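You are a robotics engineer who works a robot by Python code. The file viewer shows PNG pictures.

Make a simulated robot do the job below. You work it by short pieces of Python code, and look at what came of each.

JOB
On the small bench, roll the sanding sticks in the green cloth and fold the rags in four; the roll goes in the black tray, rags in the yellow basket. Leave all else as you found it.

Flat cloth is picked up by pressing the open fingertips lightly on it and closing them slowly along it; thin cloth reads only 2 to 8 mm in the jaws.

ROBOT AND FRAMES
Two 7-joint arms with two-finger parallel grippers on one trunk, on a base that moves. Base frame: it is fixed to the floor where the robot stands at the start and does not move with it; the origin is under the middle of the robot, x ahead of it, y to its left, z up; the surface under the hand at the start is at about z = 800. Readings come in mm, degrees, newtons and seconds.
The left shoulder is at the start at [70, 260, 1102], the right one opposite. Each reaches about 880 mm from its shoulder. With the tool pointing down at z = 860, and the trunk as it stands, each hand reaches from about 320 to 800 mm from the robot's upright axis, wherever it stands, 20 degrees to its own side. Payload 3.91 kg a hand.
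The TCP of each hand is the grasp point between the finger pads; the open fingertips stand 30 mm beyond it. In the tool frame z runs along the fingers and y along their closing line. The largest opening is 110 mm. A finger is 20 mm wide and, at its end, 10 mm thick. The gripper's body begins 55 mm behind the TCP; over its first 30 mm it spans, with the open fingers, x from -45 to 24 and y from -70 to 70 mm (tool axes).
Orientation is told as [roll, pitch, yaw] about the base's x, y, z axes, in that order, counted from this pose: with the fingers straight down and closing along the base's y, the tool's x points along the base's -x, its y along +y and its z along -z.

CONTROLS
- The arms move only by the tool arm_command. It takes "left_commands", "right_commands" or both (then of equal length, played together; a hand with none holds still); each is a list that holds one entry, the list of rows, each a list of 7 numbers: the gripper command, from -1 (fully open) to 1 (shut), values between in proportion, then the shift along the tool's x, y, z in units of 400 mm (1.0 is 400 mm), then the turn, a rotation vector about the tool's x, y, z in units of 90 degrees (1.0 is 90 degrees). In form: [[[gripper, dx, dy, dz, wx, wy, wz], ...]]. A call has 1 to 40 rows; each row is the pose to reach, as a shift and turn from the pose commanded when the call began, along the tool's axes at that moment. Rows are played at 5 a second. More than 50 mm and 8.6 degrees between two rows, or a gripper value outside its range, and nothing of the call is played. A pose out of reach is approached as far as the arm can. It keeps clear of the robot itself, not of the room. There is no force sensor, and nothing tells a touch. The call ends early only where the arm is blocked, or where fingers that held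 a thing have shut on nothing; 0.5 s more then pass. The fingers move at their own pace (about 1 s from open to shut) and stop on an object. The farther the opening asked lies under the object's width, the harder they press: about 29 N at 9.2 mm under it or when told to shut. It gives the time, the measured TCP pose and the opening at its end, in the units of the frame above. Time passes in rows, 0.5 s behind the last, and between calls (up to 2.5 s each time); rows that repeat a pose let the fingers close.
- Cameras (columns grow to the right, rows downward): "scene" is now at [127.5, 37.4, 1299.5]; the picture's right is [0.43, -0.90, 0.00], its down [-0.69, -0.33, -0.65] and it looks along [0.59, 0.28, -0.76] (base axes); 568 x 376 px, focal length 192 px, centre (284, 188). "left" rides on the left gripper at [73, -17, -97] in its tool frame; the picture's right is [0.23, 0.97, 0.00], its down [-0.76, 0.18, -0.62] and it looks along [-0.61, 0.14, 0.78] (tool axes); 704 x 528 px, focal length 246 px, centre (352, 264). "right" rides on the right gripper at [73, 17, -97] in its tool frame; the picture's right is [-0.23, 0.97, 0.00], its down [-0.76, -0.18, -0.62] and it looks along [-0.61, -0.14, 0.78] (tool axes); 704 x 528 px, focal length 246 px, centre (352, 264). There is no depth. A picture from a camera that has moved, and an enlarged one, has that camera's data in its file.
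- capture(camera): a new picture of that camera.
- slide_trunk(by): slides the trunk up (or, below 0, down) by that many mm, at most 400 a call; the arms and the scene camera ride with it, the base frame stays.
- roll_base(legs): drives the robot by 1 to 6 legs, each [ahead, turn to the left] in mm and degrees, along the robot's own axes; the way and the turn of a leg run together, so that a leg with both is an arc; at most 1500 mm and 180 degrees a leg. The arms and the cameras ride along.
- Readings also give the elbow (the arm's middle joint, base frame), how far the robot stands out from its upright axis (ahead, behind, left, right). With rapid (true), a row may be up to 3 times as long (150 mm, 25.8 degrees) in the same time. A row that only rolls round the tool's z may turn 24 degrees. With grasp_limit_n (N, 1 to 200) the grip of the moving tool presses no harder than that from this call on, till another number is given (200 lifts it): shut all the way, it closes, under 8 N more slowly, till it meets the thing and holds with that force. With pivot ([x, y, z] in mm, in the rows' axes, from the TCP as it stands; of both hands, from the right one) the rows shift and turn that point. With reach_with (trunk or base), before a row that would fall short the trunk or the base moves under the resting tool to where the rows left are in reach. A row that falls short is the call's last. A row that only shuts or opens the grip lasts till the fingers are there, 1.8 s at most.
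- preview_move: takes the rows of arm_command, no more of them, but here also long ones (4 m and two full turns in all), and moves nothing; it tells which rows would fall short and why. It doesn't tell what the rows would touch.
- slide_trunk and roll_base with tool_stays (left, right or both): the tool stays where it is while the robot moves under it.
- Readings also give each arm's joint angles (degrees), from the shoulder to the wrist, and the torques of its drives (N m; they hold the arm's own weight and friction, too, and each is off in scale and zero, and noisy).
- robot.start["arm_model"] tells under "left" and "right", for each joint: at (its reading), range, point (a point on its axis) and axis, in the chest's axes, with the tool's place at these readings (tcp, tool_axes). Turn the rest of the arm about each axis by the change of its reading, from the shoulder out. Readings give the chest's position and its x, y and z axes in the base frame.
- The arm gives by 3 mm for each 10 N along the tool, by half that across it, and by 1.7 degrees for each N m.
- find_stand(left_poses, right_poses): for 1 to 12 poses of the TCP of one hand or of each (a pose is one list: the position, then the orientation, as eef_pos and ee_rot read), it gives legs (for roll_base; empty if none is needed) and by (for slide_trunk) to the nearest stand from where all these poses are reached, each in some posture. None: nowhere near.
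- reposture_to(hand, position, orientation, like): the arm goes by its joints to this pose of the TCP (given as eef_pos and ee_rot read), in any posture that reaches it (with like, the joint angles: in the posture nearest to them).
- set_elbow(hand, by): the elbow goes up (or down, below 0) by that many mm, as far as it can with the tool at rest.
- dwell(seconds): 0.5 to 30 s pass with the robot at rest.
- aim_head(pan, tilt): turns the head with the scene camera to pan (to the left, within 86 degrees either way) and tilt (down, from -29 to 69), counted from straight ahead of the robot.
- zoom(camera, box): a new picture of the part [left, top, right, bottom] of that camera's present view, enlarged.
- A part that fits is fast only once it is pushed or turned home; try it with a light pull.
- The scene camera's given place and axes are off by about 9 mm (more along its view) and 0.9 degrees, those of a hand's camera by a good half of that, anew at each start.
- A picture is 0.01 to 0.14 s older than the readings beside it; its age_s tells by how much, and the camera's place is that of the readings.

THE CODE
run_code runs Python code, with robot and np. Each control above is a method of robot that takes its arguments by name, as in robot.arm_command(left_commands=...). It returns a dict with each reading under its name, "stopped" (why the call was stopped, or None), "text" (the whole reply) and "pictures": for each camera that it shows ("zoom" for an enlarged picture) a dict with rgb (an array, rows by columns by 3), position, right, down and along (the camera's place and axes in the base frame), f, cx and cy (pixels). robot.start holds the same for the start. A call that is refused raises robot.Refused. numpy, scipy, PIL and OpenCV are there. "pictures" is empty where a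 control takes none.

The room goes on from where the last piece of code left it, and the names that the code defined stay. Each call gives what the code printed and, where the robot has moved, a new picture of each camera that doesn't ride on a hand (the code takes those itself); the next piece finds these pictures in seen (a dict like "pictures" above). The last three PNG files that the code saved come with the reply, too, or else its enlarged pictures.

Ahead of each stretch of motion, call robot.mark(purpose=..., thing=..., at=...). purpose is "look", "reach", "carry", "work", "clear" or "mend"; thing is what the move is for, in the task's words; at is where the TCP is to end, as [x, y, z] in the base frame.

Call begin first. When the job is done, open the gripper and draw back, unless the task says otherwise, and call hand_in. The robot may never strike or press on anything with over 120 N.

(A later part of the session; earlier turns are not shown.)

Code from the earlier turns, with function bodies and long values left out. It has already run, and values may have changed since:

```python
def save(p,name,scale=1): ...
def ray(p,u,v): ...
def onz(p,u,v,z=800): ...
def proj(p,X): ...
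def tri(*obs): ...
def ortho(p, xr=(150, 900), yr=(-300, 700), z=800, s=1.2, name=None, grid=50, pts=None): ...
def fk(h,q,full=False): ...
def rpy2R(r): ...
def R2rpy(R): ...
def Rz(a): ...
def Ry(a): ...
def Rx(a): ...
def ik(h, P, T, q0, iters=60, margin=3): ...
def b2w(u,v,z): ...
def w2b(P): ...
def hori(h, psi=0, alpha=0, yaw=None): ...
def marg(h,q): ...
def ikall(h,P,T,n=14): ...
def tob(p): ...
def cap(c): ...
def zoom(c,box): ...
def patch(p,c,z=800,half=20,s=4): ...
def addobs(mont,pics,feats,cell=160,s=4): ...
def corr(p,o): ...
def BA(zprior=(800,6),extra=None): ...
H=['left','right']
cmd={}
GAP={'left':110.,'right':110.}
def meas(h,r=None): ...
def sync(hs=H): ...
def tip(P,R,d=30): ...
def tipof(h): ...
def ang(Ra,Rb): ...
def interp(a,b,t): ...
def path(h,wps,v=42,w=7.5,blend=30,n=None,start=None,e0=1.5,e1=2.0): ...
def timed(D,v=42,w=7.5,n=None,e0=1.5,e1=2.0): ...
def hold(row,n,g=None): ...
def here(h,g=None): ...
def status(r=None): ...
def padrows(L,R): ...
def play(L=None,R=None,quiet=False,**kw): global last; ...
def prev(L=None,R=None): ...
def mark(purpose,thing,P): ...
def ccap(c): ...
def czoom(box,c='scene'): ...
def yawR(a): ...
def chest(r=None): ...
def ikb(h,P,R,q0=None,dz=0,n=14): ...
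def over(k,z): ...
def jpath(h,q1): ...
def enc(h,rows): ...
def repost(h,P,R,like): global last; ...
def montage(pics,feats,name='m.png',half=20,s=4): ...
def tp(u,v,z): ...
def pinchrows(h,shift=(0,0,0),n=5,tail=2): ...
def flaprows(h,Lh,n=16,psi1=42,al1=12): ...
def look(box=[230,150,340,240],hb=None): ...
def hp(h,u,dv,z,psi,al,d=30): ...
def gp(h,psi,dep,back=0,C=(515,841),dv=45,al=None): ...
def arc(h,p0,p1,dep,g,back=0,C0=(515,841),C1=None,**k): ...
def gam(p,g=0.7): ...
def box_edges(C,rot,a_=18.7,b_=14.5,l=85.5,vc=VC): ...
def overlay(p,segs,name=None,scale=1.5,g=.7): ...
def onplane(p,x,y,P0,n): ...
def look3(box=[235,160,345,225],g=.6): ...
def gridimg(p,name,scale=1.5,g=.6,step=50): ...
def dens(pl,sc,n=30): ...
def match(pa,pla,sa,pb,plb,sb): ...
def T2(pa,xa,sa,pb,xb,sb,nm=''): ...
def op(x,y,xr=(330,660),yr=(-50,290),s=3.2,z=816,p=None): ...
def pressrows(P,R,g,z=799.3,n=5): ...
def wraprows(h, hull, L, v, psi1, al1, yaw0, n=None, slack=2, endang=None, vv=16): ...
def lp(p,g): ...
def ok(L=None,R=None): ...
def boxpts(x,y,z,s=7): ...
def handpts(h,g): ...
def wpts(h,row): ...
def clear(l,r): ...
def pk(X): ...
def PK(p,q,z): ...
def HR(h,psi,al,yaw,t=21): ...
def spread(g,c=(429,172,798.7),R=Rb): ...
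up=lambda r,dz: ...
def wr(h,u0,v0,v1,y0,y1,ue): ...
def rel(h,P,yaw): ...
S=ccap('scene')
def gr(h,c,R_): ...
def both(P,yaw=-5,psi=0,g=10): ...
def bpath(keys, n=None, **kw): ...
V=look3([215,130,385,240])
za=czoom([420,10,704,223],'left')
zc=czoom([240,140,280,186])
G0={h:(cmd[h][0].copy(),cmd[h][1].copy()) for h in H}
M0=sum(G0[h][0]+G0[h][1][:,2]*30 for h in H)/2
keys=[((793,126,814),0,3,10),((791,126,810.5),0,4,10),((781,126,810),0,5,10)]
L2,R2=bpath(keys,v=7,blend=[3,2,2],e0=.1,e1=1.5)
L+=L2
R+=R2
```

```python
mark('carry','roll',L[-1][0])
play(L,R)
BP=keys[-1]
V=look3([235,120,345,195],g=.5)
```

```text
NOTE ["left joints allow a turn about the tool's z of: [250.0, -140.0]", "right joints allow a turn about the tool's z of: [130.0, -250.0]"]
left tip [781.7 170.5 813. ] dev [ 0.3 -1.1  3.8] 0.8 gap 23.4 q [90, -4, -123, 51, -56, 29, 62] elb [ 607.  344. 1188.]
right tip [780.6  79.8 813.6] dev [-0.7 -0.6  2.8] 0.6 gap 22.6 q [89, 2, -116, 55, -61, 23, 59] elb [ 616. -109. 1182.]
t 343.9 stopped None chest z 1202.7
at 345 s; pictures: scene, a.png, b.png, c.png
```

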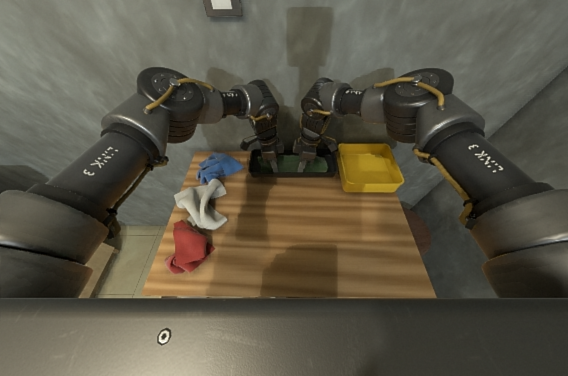

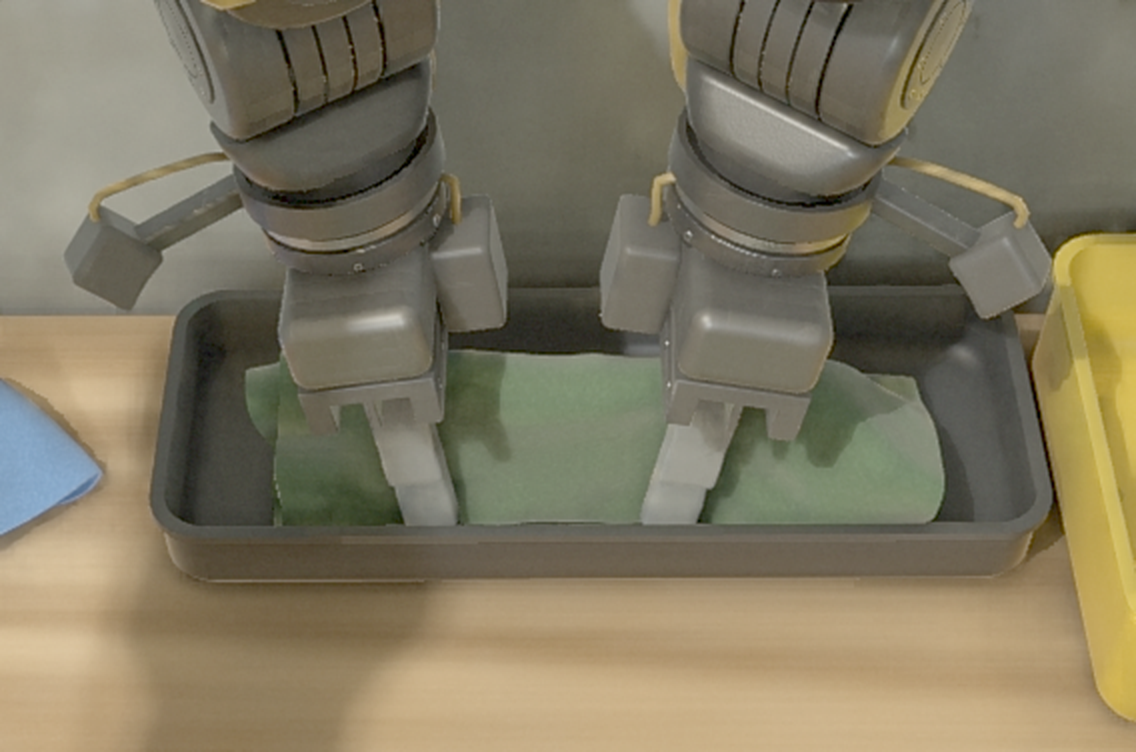

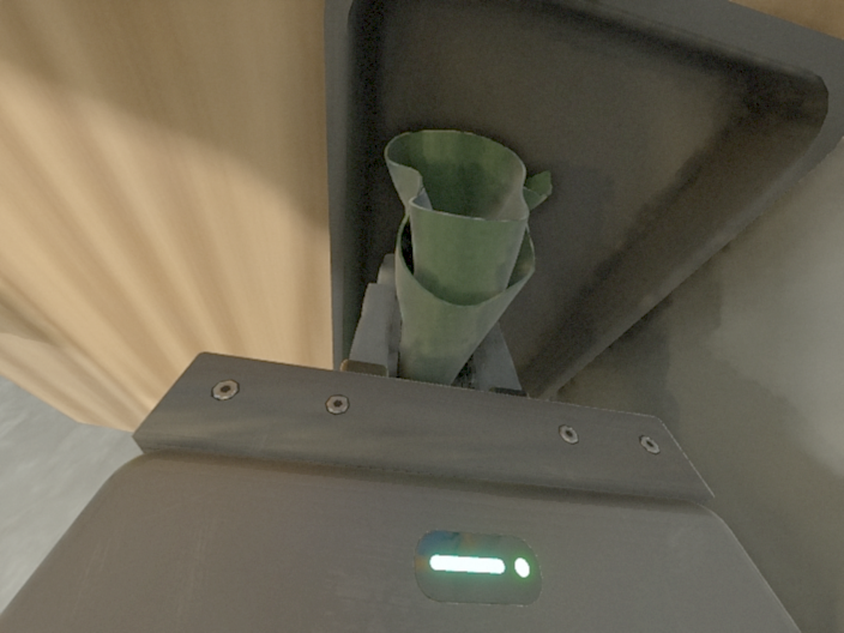

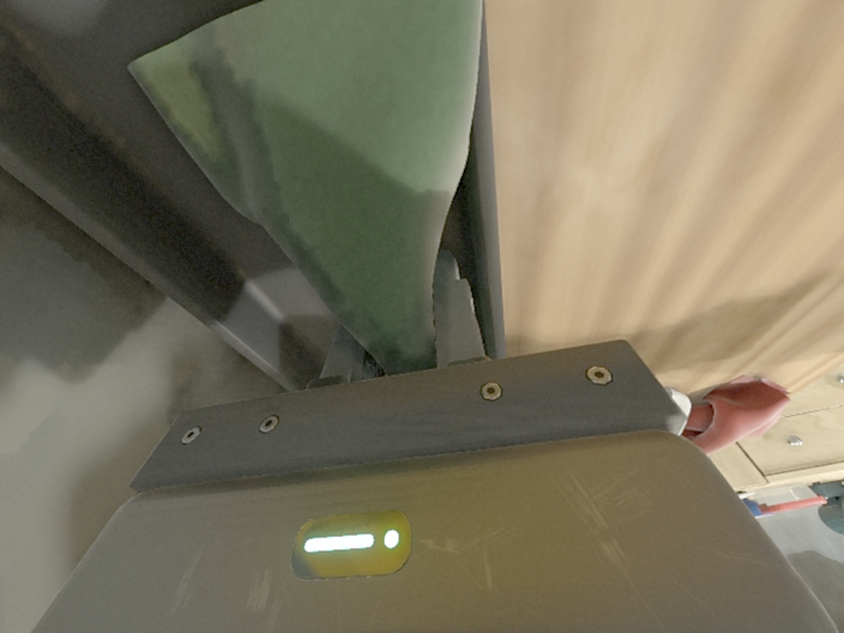

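```python
zb=czoom([90,20,350,320],'right');save(gam(zb,.4),'b.png',1.8)
za=czoom([310,95,490,330],'left');save(gam(za,.4),'a.png',1.8)
print([onz(V[2],x/1.2,y/1.2,804).round(1).tolist() for x,y in [(130,65),(190,160),(245,218),(265,228)]])
print([onz(V[1],x/1.2,y/1.2,806).round(1).tolist() for x,y in [(548,172),(550,192),(530,210)]])
```

```text
[[843.1, -19.8, 804.0], [847.1, 7.5, 804.0], [843.4, 33.4, 804.0], [838.3, 40.1, 804.0]]
[[814.8, 230.5, 806.0], [819.6, 223.7, 806.0], [815.6, 214.5, 806.0]]
at 345 s; pictures: b.png, a.png
```

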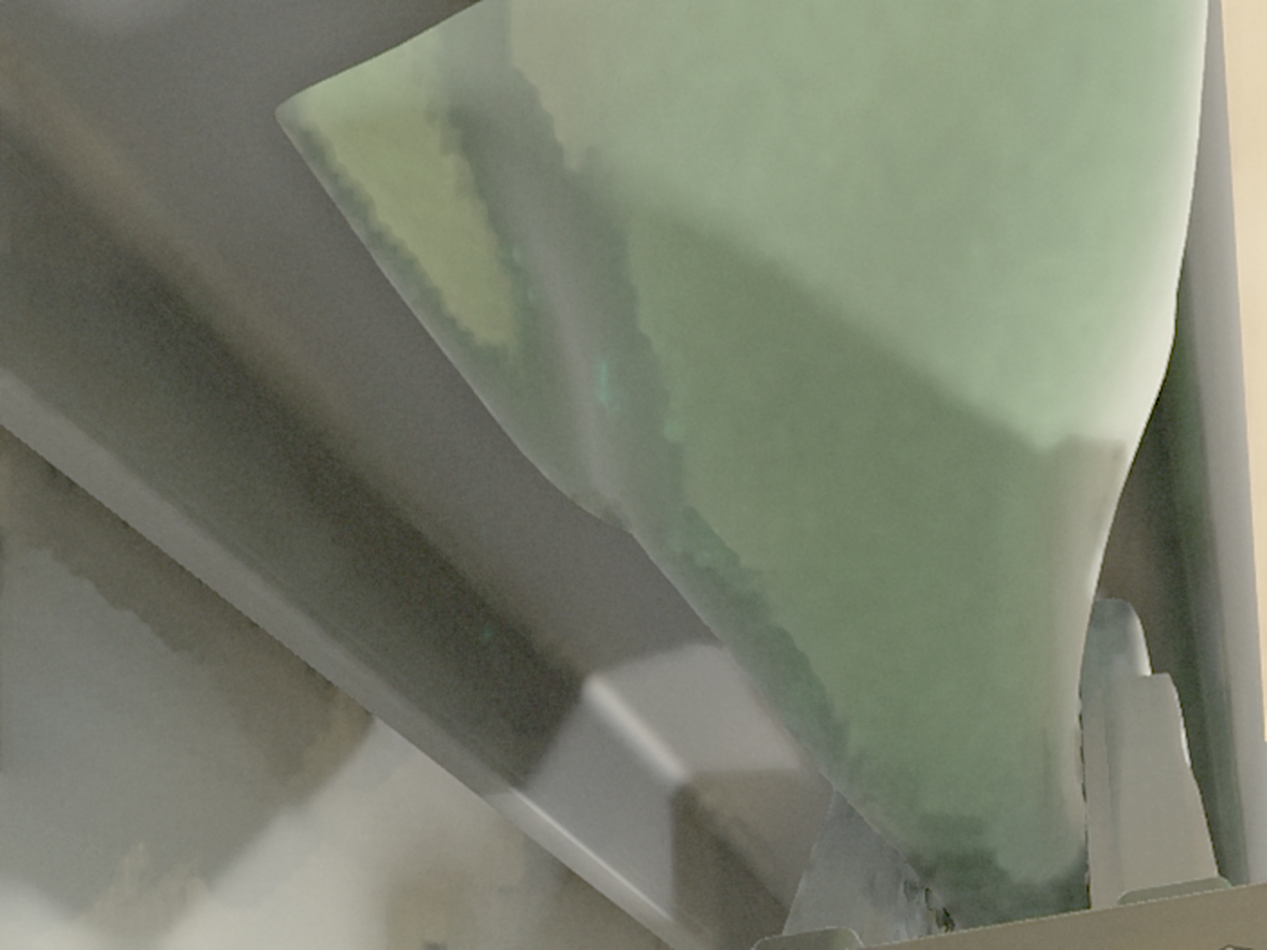

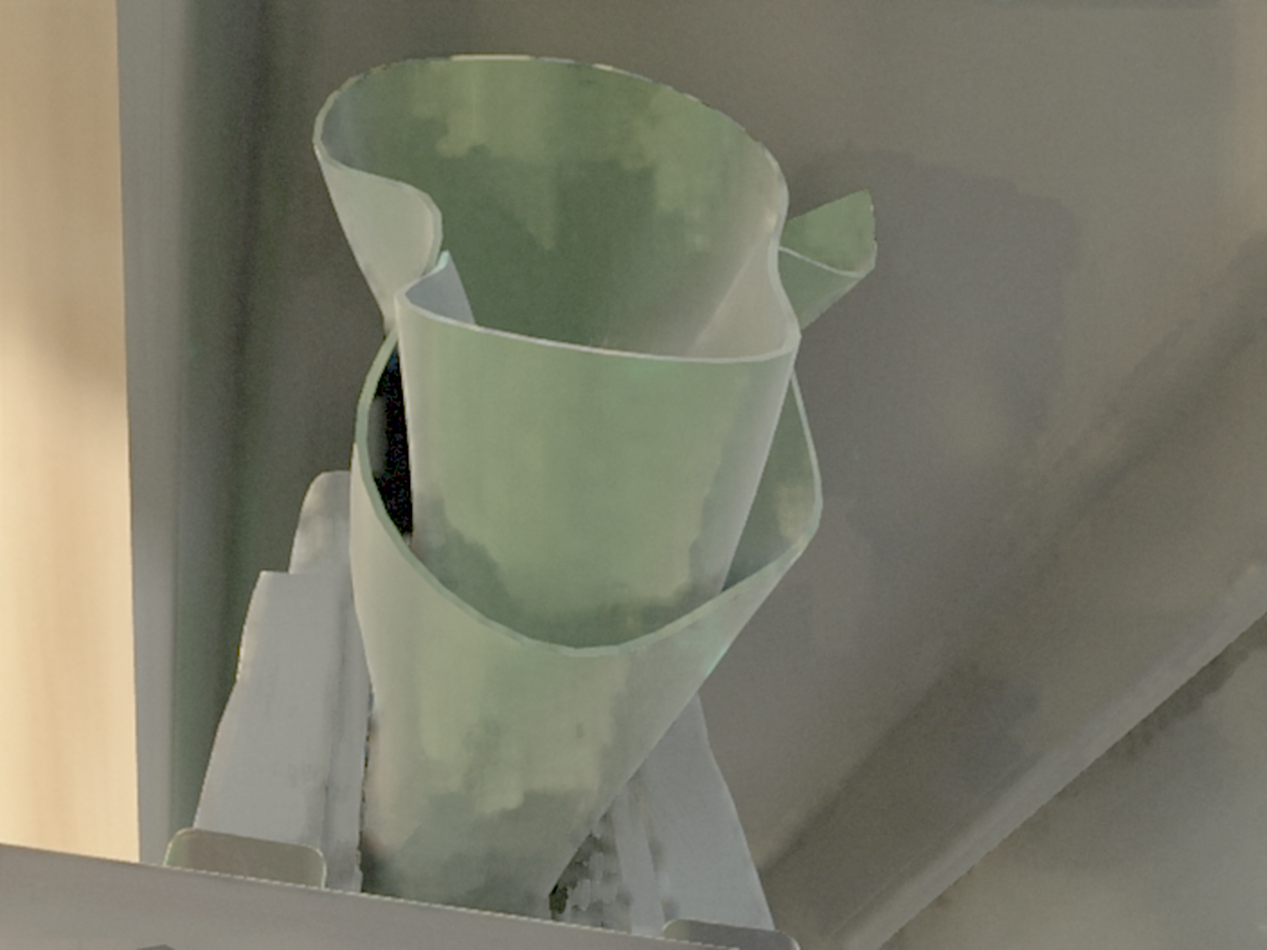

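```python
def brow(P,psi,g):
    Q=Ry(psi);return [(np.array(P,float)+Q@(G0[h][0]-M0),Q@G0[h][1],g) for h in H]
seq=[((783,126,812.5),5,27),((786,126,813),5,33),((790,126,815),4.5,41),((795,126,818),4,50),((800,126,822),3,59),((805,126,826),2,68)]
rr=[brow(*s) for s in seq];L=[r[0] for r in rr];R=[r[1] for r in rr]
print([float(wpts('left',l)[:,0].max().round()) for l in L])
ok(L,R)
mark('carry','roll',L[-1][0])
try: play(L,R)
except RuntimeError: sync()
V=look3([235,120,345,195],g=.5)
```

```text
[866.0, 869.0, 872.0, 876.0, 878.0, 881.0]
6 rows: every row is in reach
NOTE ["left joints allow a turn about the tool's z of: [250.0, -150.0]", "right joints allow a turn about the tool's z of: [140.0, -250.0]"]
left tip [803.8 172.1 826.9] dev [-1.3  0.6  1.7] 0.2 gap 67.5 q [91, -5, -124, 47, -56, 31, 60] elb [ 606.  337. 1194.]
right tip [803.8  80.4 827.8] dev [-1.3 -0.1  1. ] 0.2 gap 67.7 q [90, 0, -117, 51, -60, 24, 57] elb [ 616. -100. 1190.]
t 346.9 stopped None chest z 1202.7
at 347 s; pictures: scene, a.png, b.png, c.png
```

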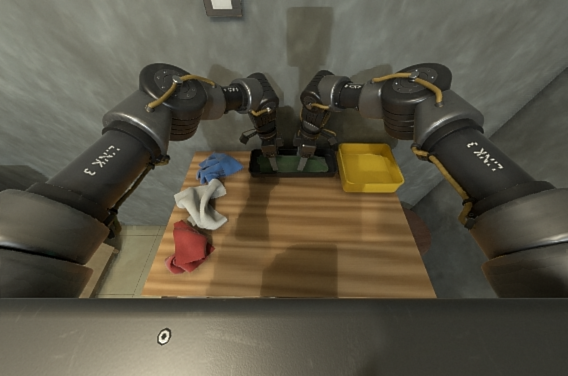

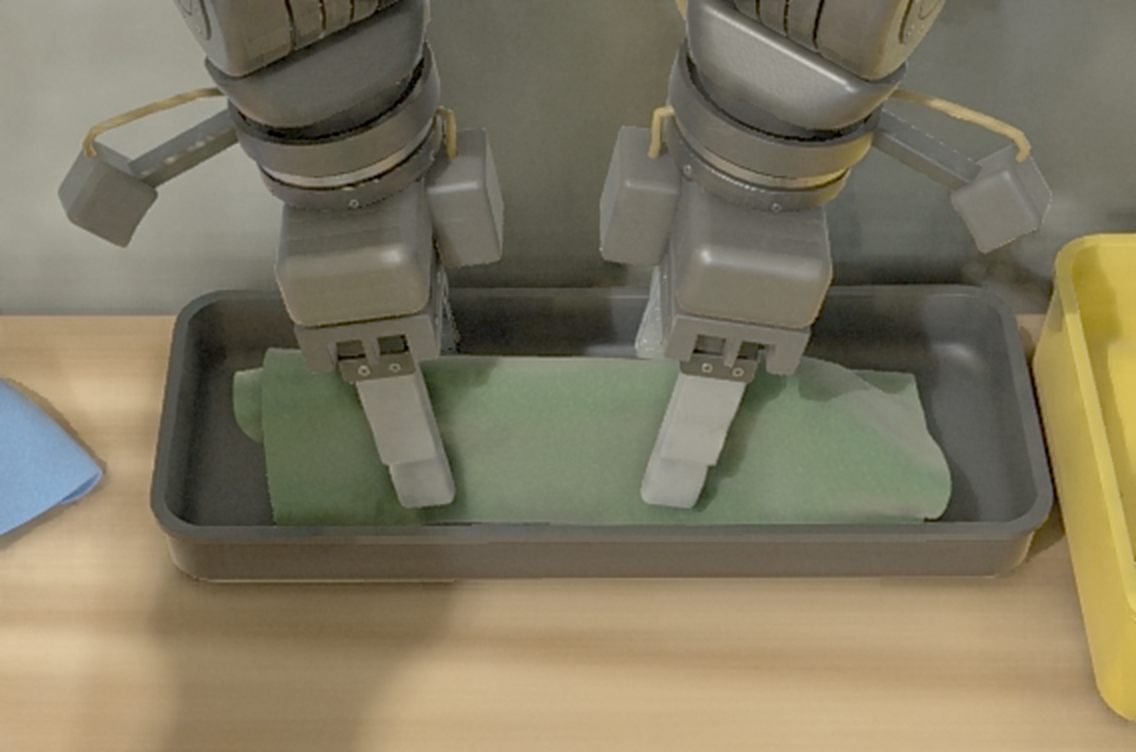

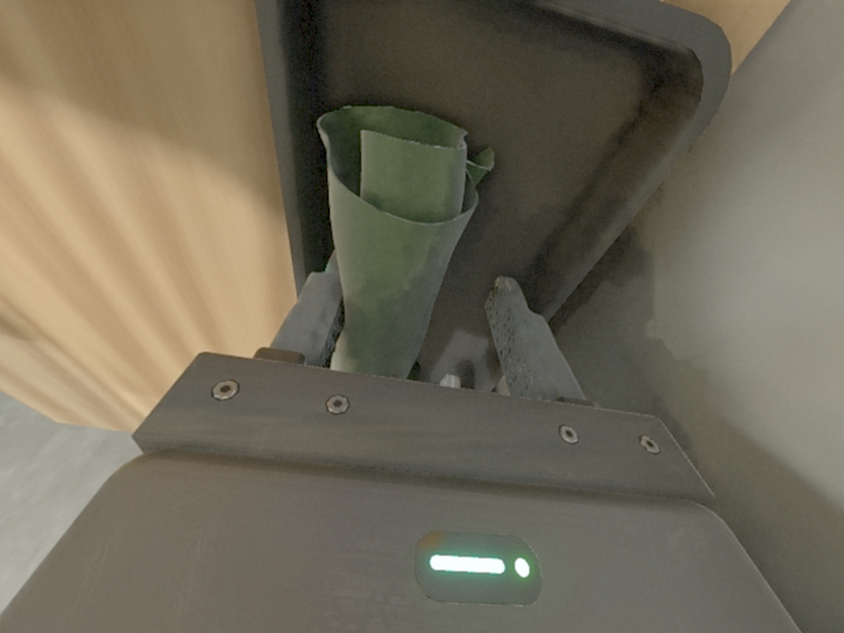

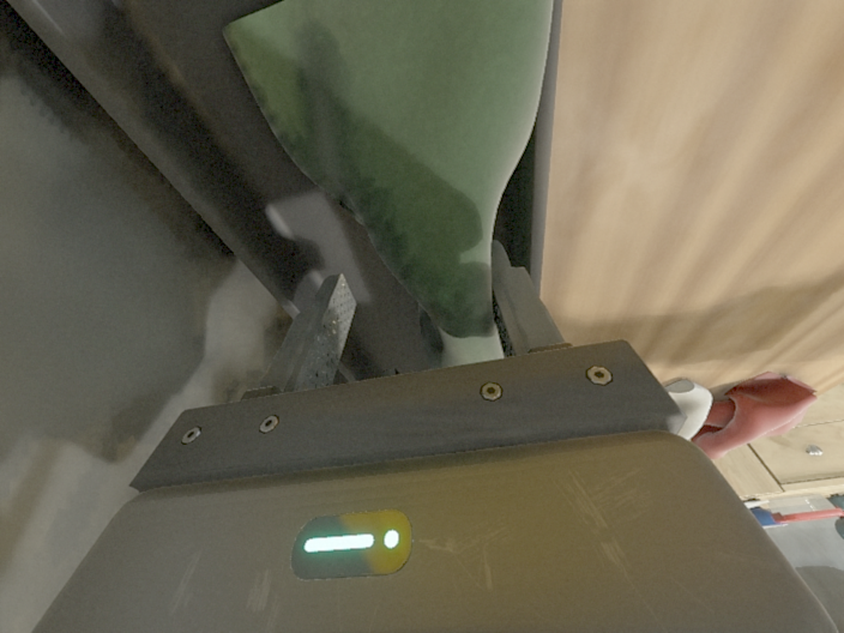

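```python
status()
za=czoom([240,70,450,320],'left');save(gam(za,.42),'a.png',1.6)
zc=czoom([250,145,330,180]);save(gam(zc,.45),'c.png',2)
print(za['position'])
print('top silhouettes scene',[onz(V[0],x/2,y/2,z).round(1).tolist() for x,y in [(550,358)] for z in (850,865,880)])
print('left cam near',[onz(V[1],335/1.2,350/1.2,z).round(1).tolist() for z in (850,865,880)])
print('left cam far',[onz(V[1],415/1.2,360/1.2,z).round(1).tolist() for z in (850,865,880)])
print('right cam far',[onz(V[2],440/1.2,330/1.2,z).round(1).tolist() for z in (850,865,880)])
```

```text
left tip [803.8 172.1 826.9] dev [-1.3  0.6  1.7] 0.2 gap 67.5 q [91, -5, -124, 47, -56, 31, 60] elb [ 606.  337. 1194.]
right tip [803.8  80.4 827.8] dev [-1.3 -0.1  1. ] 0.2 gap 67.7 q [90, 0, -117, 51, -60, 24, 57] elb [ 616. -100. 1190.]
t 346.9 stopped None chest z 1202.7
[787.0465975  268.43660366 944.59669576]
top silhouettes scene [[817.4, 126.2, 850.0], [802.8, 126.3, 865.0], [788.2, 126.4, 880.0]]
left cam near [[763.3, 125.1, 850.0], [767.0, 147.8, 865.0], [770.8, 170.6, 880.0]]
left cam far [[808.1, 130.1, 850.0], [804.7, 152.1, 865.0], [801.4, 174.0, 880.0]]
right cam far [[795.9, 102.6, 850.0], [794.1, 84.0, 865.0], [792.3, 65.4, 880.0]]
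at 347 s; pictures: a.png, c.png
```

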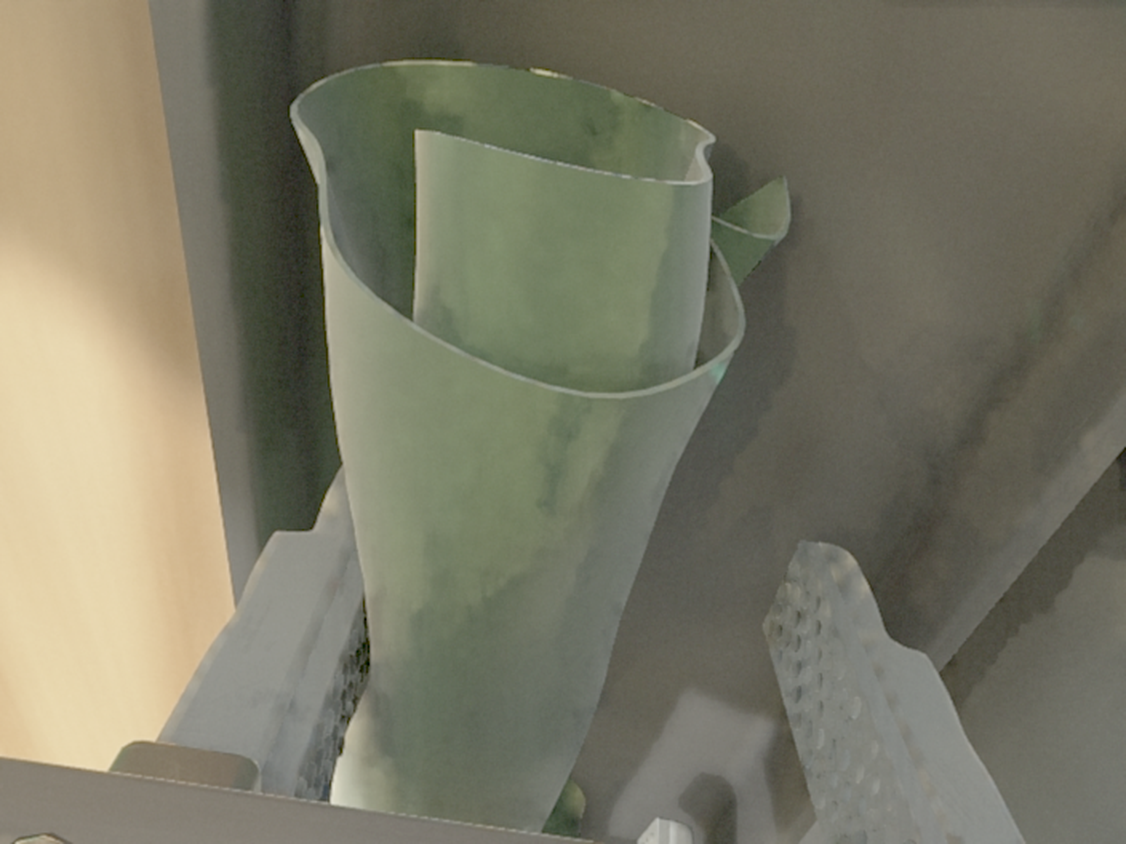

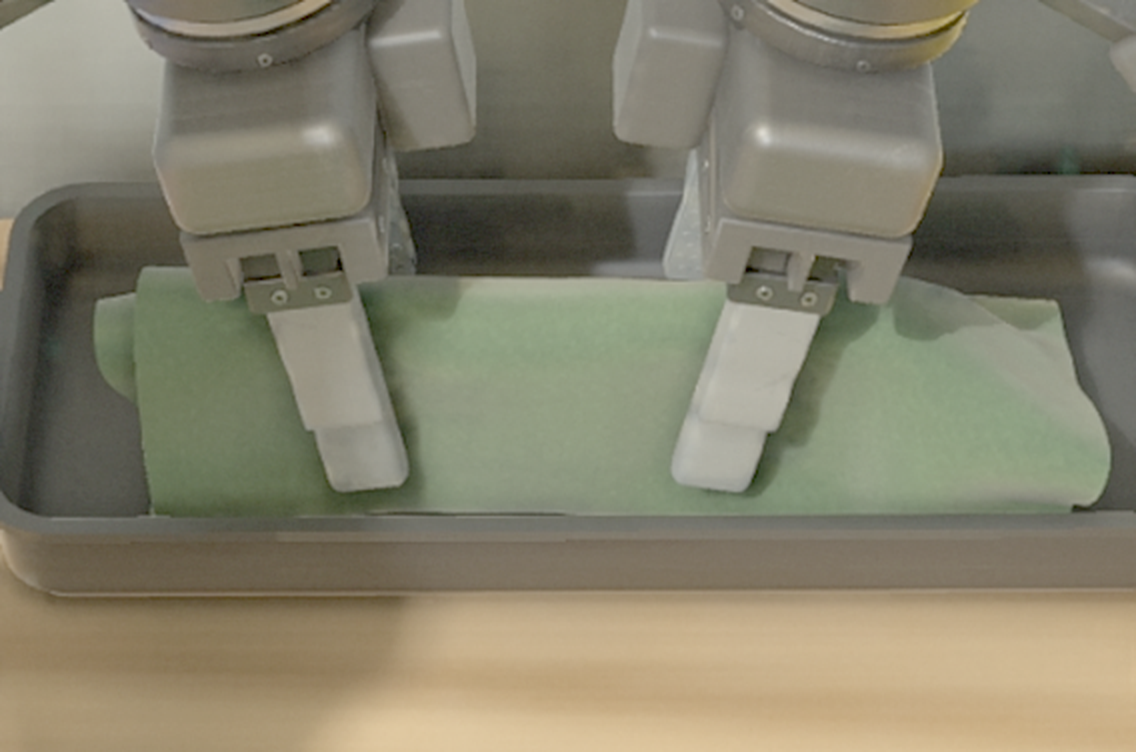

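```python
seq=[((800,126,829),1,66),((797,126,840),0,60),((794,126,848),-1,52),((799,126,849),-2,48),((806,126,849),-2,46),((813,126,848),-3,48),((818,126,846),-3,56),((821,126,844),-4,64),((823,126,843),-4,72)]
rr=[brow(*s) for s in seq];L=[r[0] for r in rr];R=[r[1] for r in rr]
print([float(wpts('left',l)[:,0].max().round()) for l in L])
ok(L,R)
mark('carry','roll',L[-1][0])
try: play(L,R)
except RuntimeError: sync()
V=look3([235,120,345,195],g=.5)
```

```text
[873.0, 868.0, 863.0, 867.0, 874.0, 879.0, 884.0, 886.0, 888.0]
9 rows: every row is in reach
NOTE ["left joints allow a turn about the tool's z of: [250.0, -150.0]", "right joints allow a turn about the tool's z of: [140.0, -250.0]"]
left tip [821.7 171.6 843.8] dev [-1.4 -0.1  1.6] 0.2 gap 72.3 q [93, -3, -122, 51, -55, 24, 61] elb [ 608.  349. 1207.]
right tip [820.9  80.2 845.4] dev [-2.  -0.2  1.6] 0.2 gap 71.5 q [92, 3, -116, 57, -58, 18, 60] elb [ 618. -114. 1206.]
t 349.7 stopped None chest z 1203.3
at 350 s; pictures: scene, a.png, b.png, c.png
```

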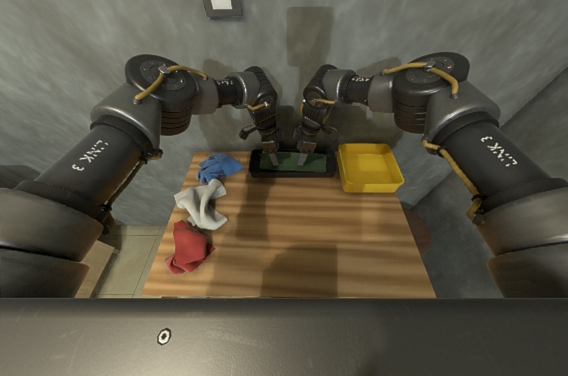

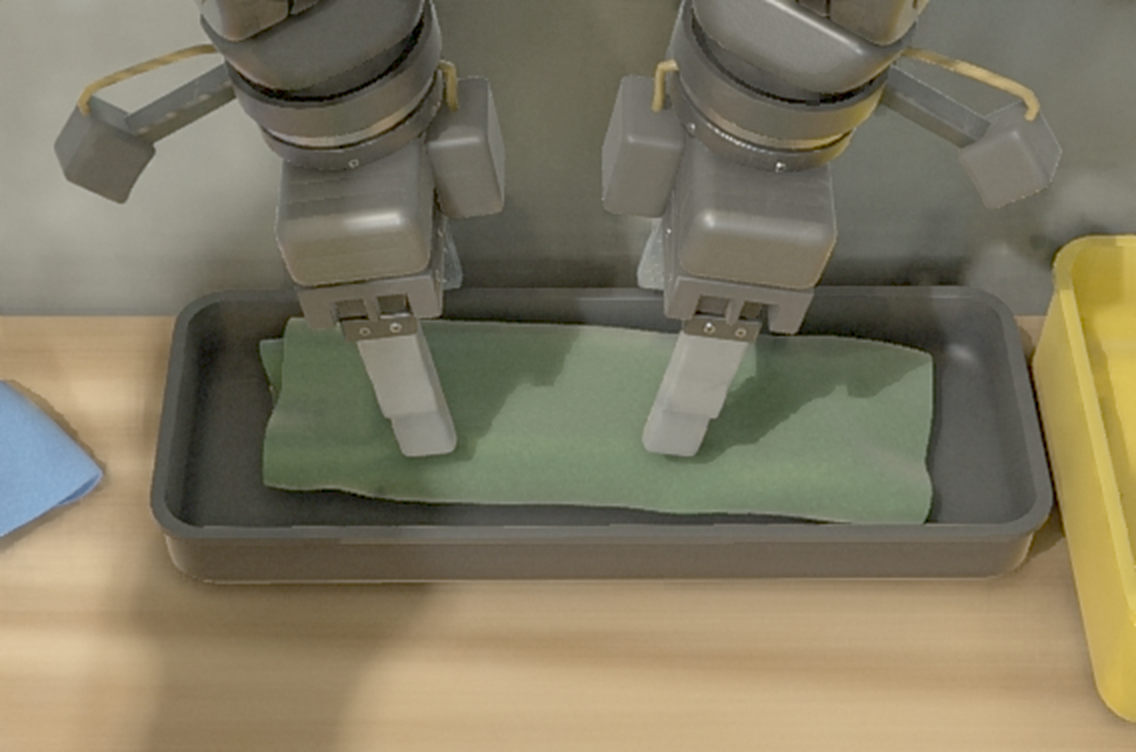

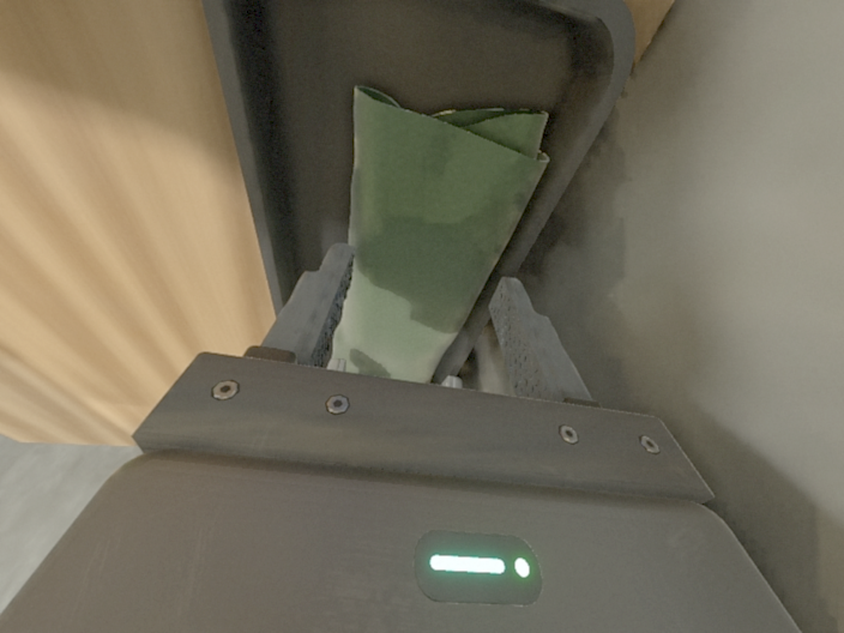

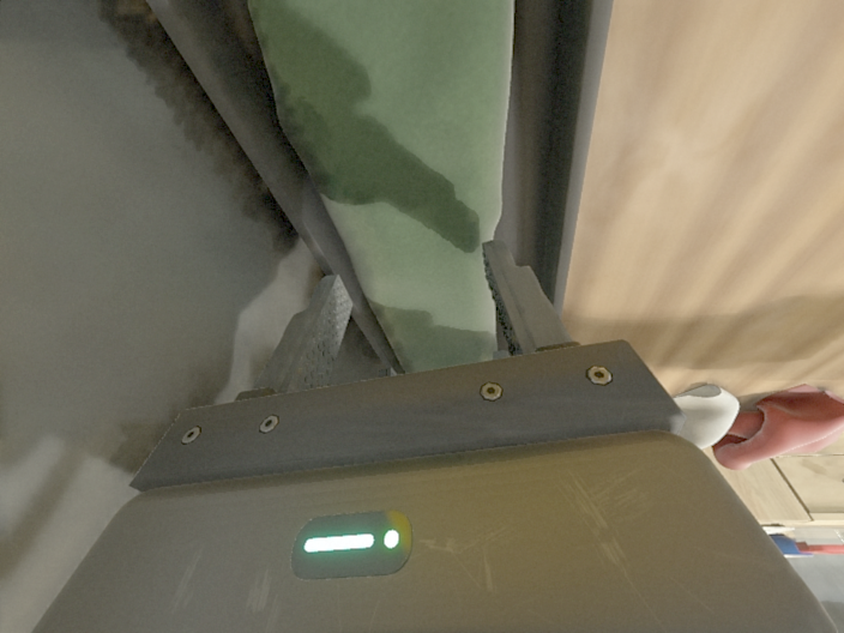

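```python
za=czoom([280,55,480,170],'left');save(gam(za,.4),'a.png',2)
zc=czoom([250,145,330,180]);save(gam(zc,.45),'c.png',2)
print(za['position'])
print('near',[onz(V[0],x/2,y/2,812).round(1).tolist() for x,y in [(266,485),(450,503),(650,510),(850,523)]])
print('far',[onz(V[0],x/2,y/2,825).round(1).tolist() for x,y in [(288,319),(550,324),(760,335),(932,352)]])
T2(V[0],(264,478),2,V[1],(355,88),1.2,'near left')
T2(V[0],(261,341),2,V[1],(547,113),1.2,'inner far left')
T2(V[0],(288,319),2,V[1],(548,158),1.2,'outer far left')
```

```text
[793.6887359  267.82757534 959.59989542]
near [[784.8, 238.3, 812.0], [776.2, 165.0, 812.0], [773.3, 86.5, 812.0], [767.4, 8.8, 812.0]]
far [[863.7, 234.6, 825.0], [861.6, 126.1, 825.0], [855.9, 39.9, 825.0], [846.8, -29.4, 825.0]]
near left [778.9 237.6 823. ] 0.2
inner far left [854.1 245.8 821.4] 0.5
outer far left [858.7 233.5 830.2] 0.3
at 350 s; pictures: a.png, c.png
```

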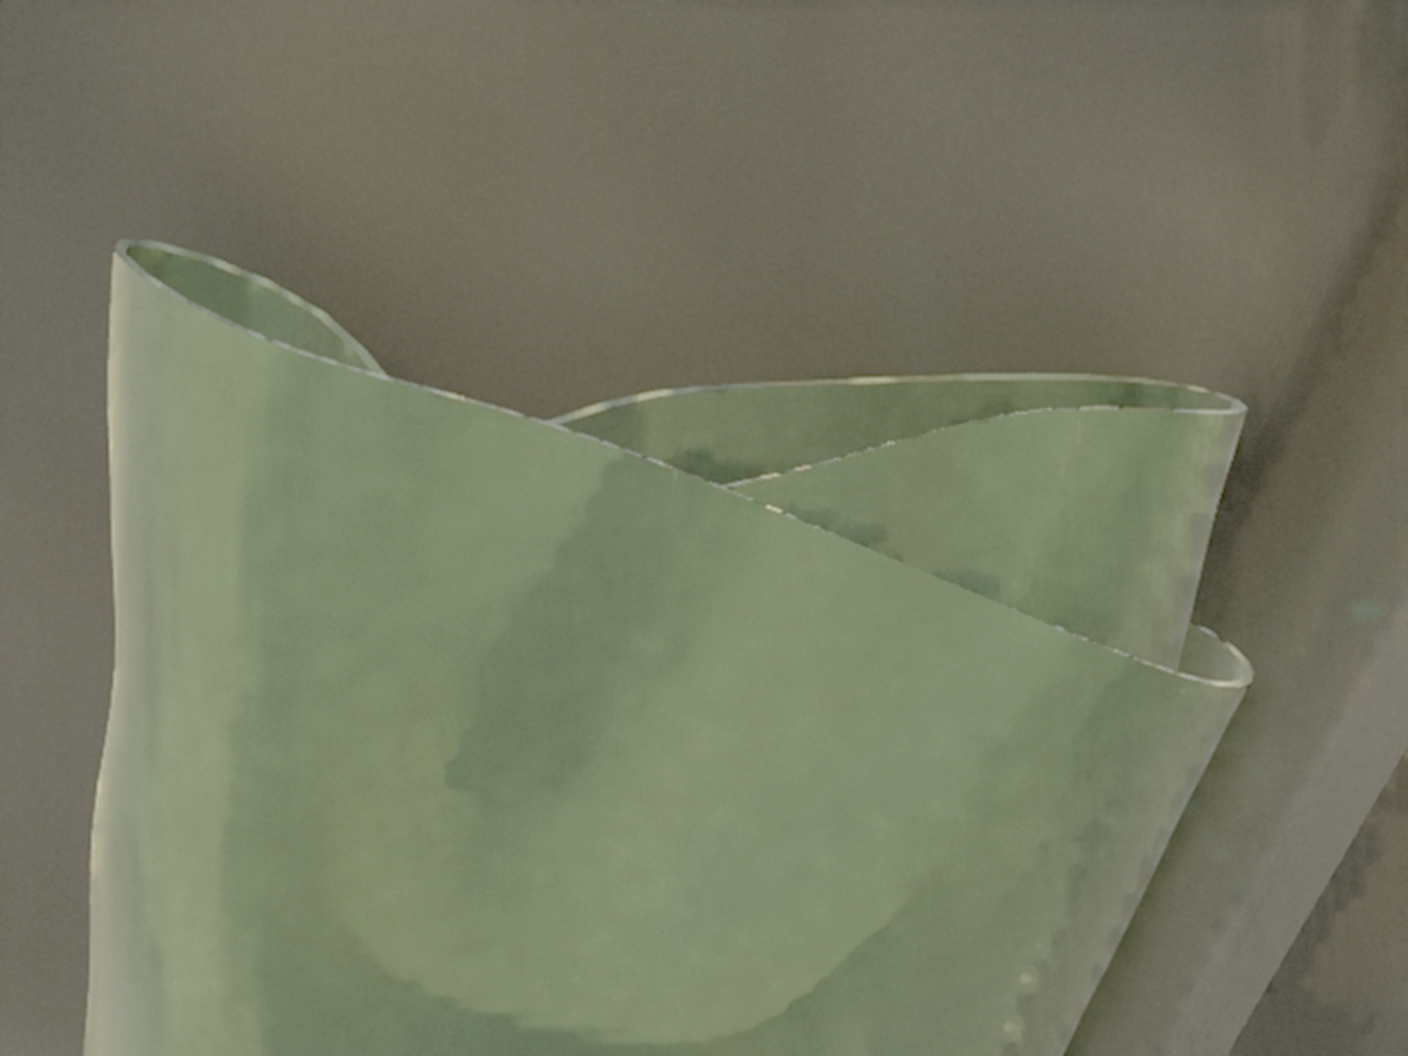

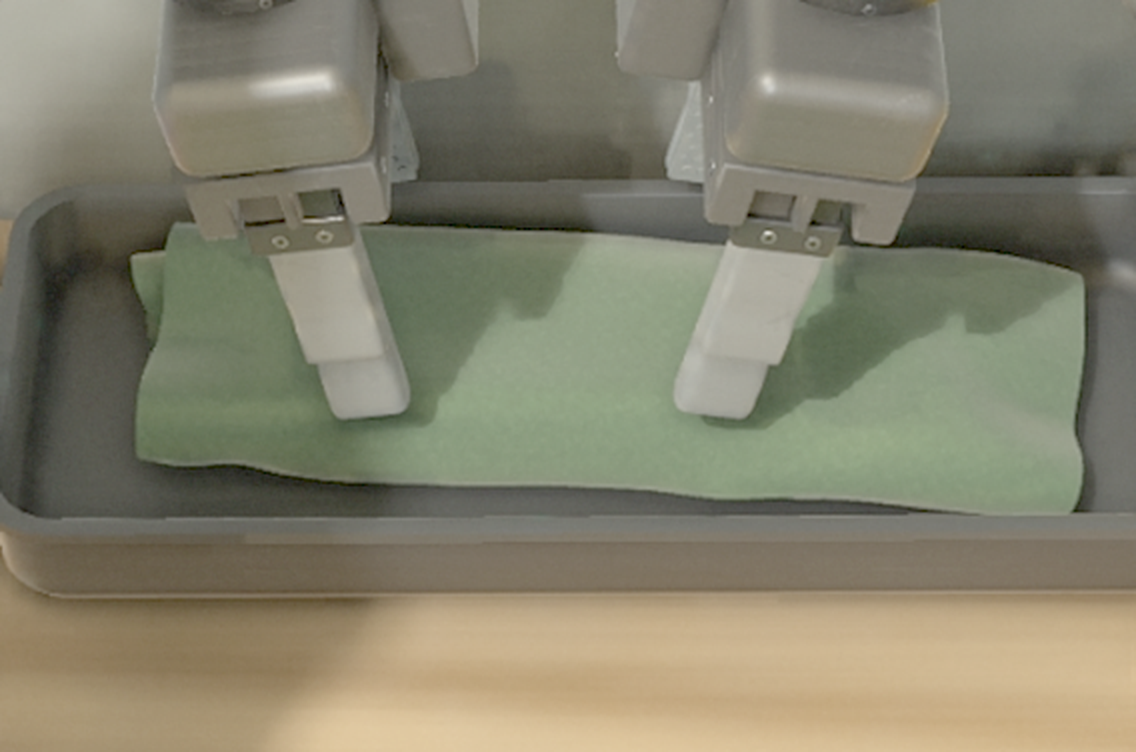

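```python
z1=czoom([150,212,235,282]);save(gam(z1,.7),'a.png',2.2)
z2=czoom([160,168,245,238]);save(gam(z2,.8),'b.png',2.2)
z3=czoom([185,143,255,193]);save(gam(z3,.7),'c.png',2.2)
print(z1['position'])
```

```text
[ 288.75093368  129.53014501 1394.67678126]
at 350 s; pictures: a.png, b.png, c.png
```

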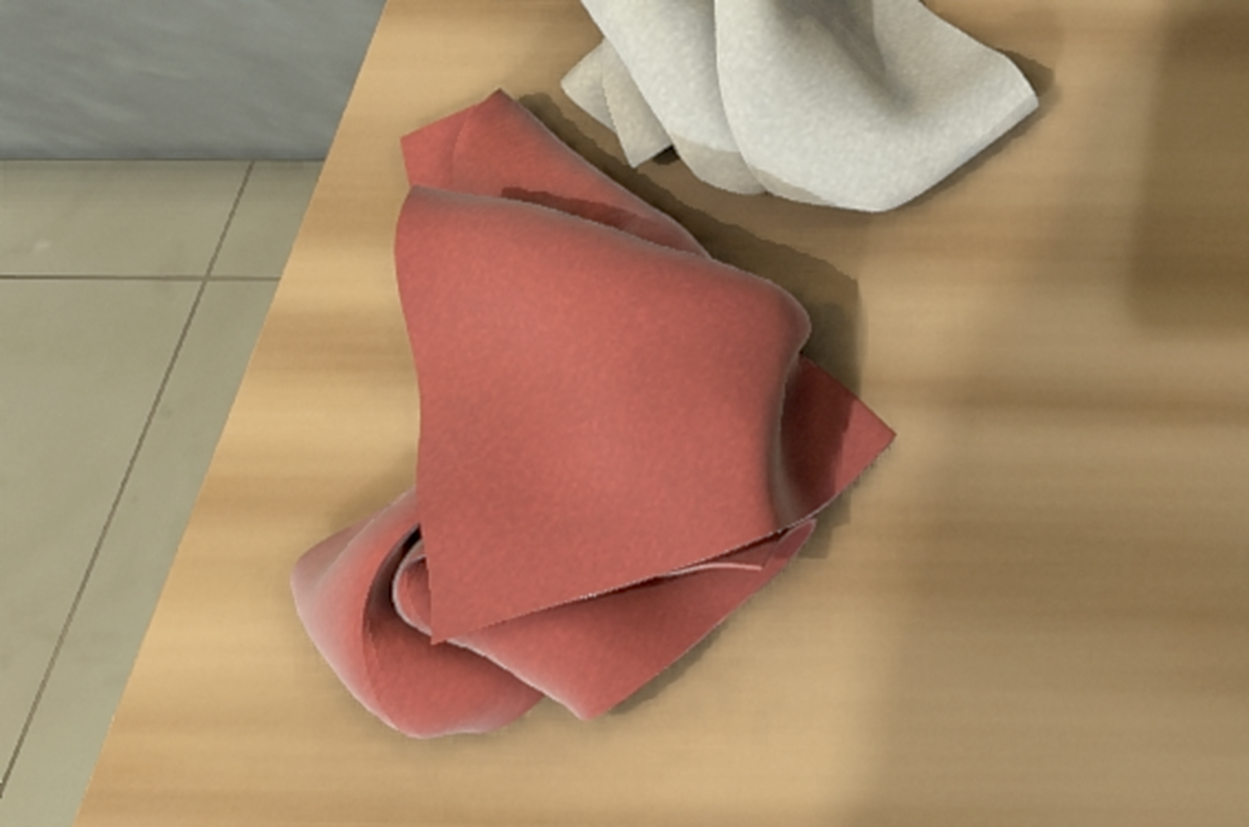

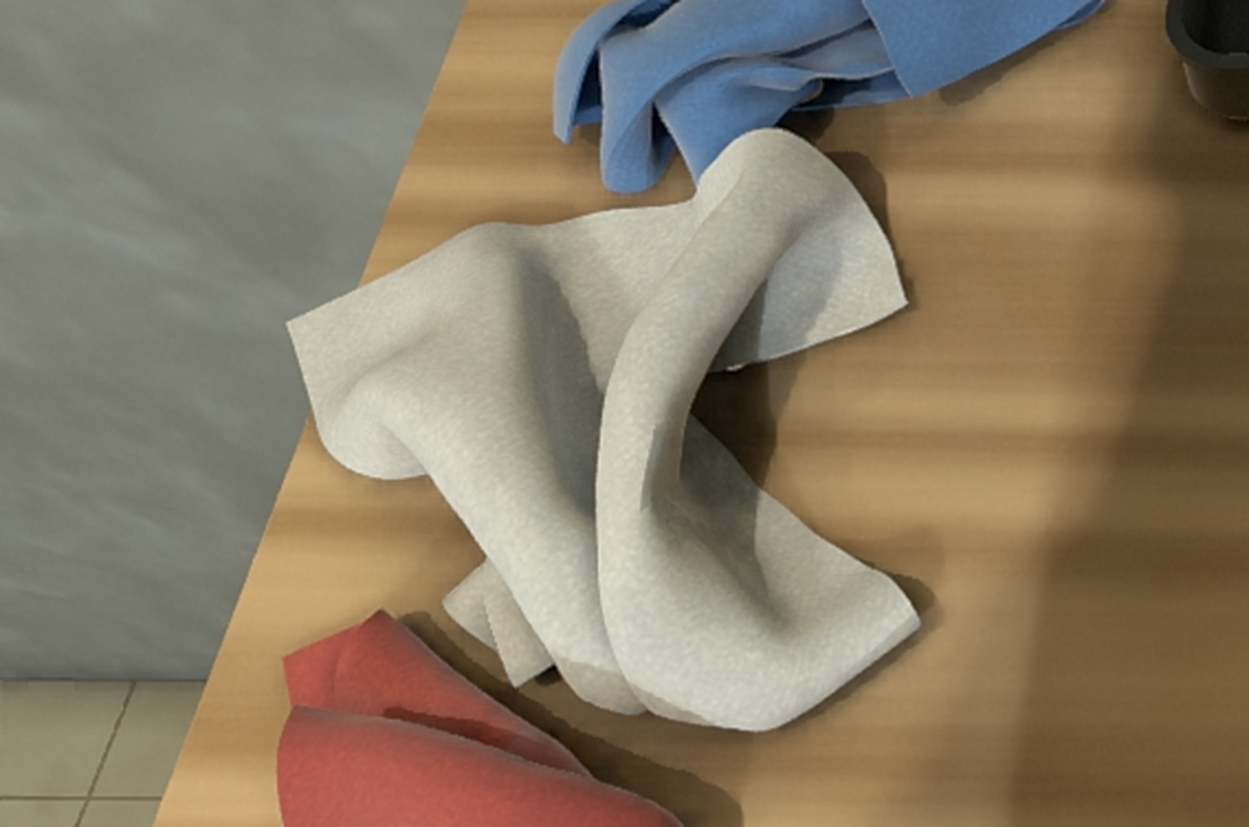

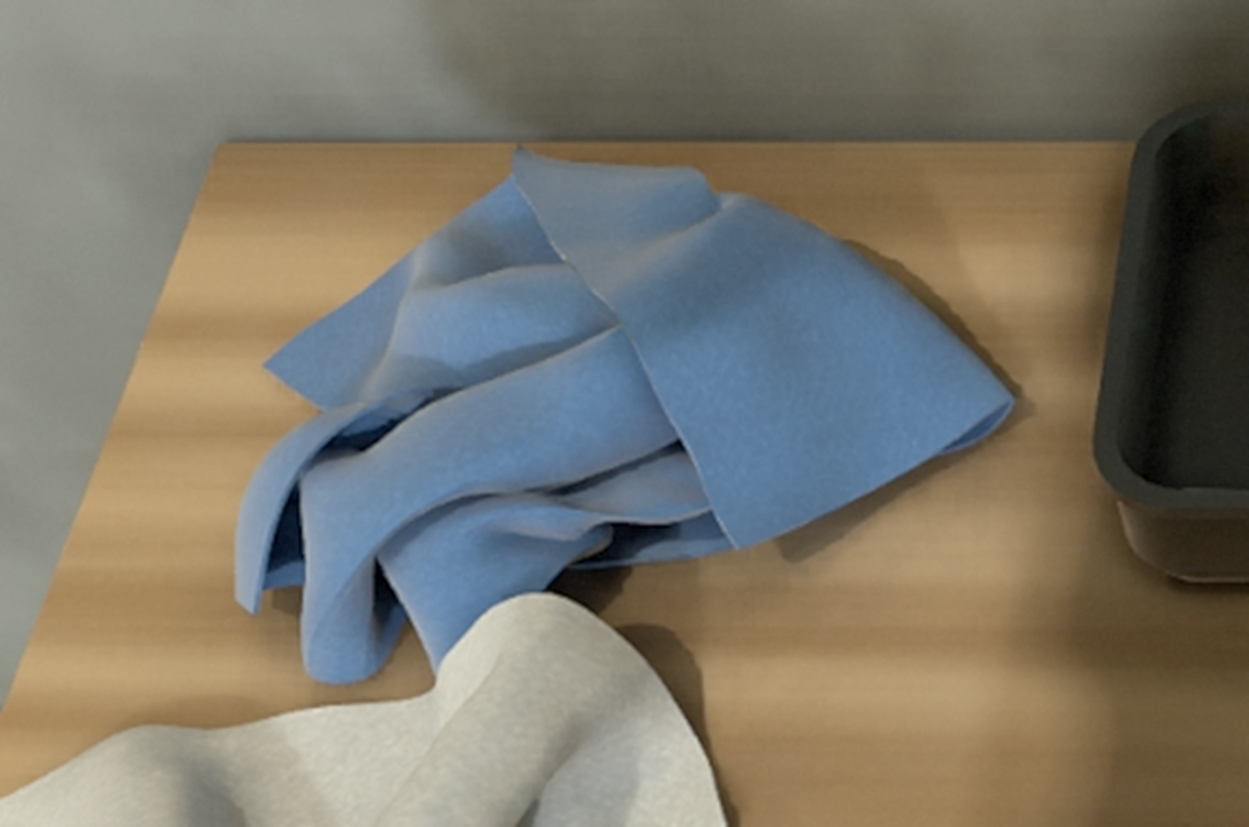

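```python
for nm,q in [('W left',(288,323)),('W right',(905,303)),('W hump',(770,130)),('W c3',(515,686)),('W c4',(920,622))]:
    print(nm,[onz(z2,q[0]/2.2,q[1]/2.2,z).round(0).tolist() for z in (802,830,860)])
RLw=hori('left',5,48,185);RRw=Rz(-15)@hori('right',0,35,90)
Pl,Rl0=cmd['left'];Pr,Rr0=cmd['right']
L=path('left',[(tip((795,185,905),Rl0),Rl0,60),(tip((700,400,950),hori('left',2,25,228)),hori('left',2,25,228),40),(tip((668,575,885),RLw),RLw,40)],v=42,w=7.5,blend=45)
R=path('right',[(tip((790,85,900),Rr0),Rr0,60),(tip((700,170,915),hori('right',0,20,84)),hori('right',0,20,84),44),(tip((648,305,865),RRw),RRw,44)],v=42,w=7.5,blend=45,n=len(L))
print([round(clear(l,r)) for l,r in zip(L,R)],[float(wpts('left',l)[:,0].max().round()) for l in L[:6]])
ok(L,R)
```

```text
W left [[661.0, 545.0, 802.0], [644.0, 526.0, 830.0], [625.0, 505.0, 860.0]]
W right [[670.0, 354.0, 802.0], [652.0, 343.0, 830.0], [633.0, 332.0, 860.0]]
W hump [[738.0, 411.0, 802.0], [717.0, 398.0, 830.0], [694.0, 384.0, 860.0]]
W c3 [[542.0, 440.0, 802.0], [530.0, 425.0, 830.0], [517.0, 409.0, 860.0]]
W c4 [[562.0, 329.0, 802.0], [549.0, 320.0, 830.0], [536.0, 310.0, 860.0]]
[30, 40, 65, 92, 118, 144, 167, 186, 200, 210, 215, 221, 227, 233, 238, 240] [883.0, 868.0, 852.0, 839.0, 825.0, 811.0]
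16 rows: every row is in reach
at 350 s; pictures: scene
```

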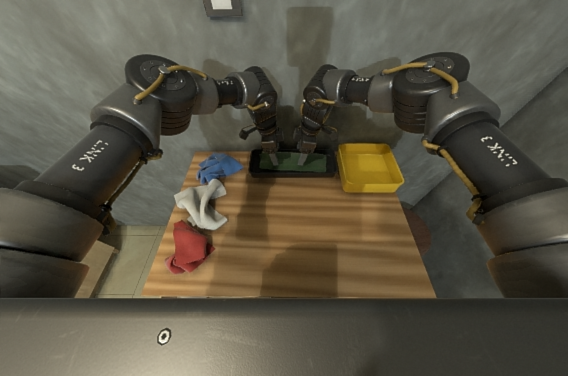

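```python
print('cabinet corner',[onz(S,245/2,468/2,z).round().tolist() for z in (0,400,800)])
mark('reach','rags',L[-1][0])
play(L,R,grasp_limit_n=200)
V=look3([150,150,270,240],g=.75)
```

```text
cabinet corner [[694.0, 1382.0, 0.0], [545.0, 1022.0, 400.0], [396.0, 663.0, 800.0]]
NOTE ["left joints allow a turn about the tool's z of: [120.0, -260.0]", "right joints allow a turn about the tool's z of: [90.0, -300.0]"]
left tip [665.4 575.7 886.3] dev [-2.7  0.7  1.3] 0.1 gap 40.2 q [97, 58, -130, 67, -47, 64, -62] elb [ 449.  701. 1212.]
right tip [646.  305.  865.7] dev [-2.   0.1  0.7] 0.4 gap 43.5 q [82, 0, -98, 92, -47, -17, 100] elb [ 611.  -90. 1146.]
t 353.4 stopped None chest z 1204.7
at 353 s; pictures: scene, a.png, b.png, c.png
```

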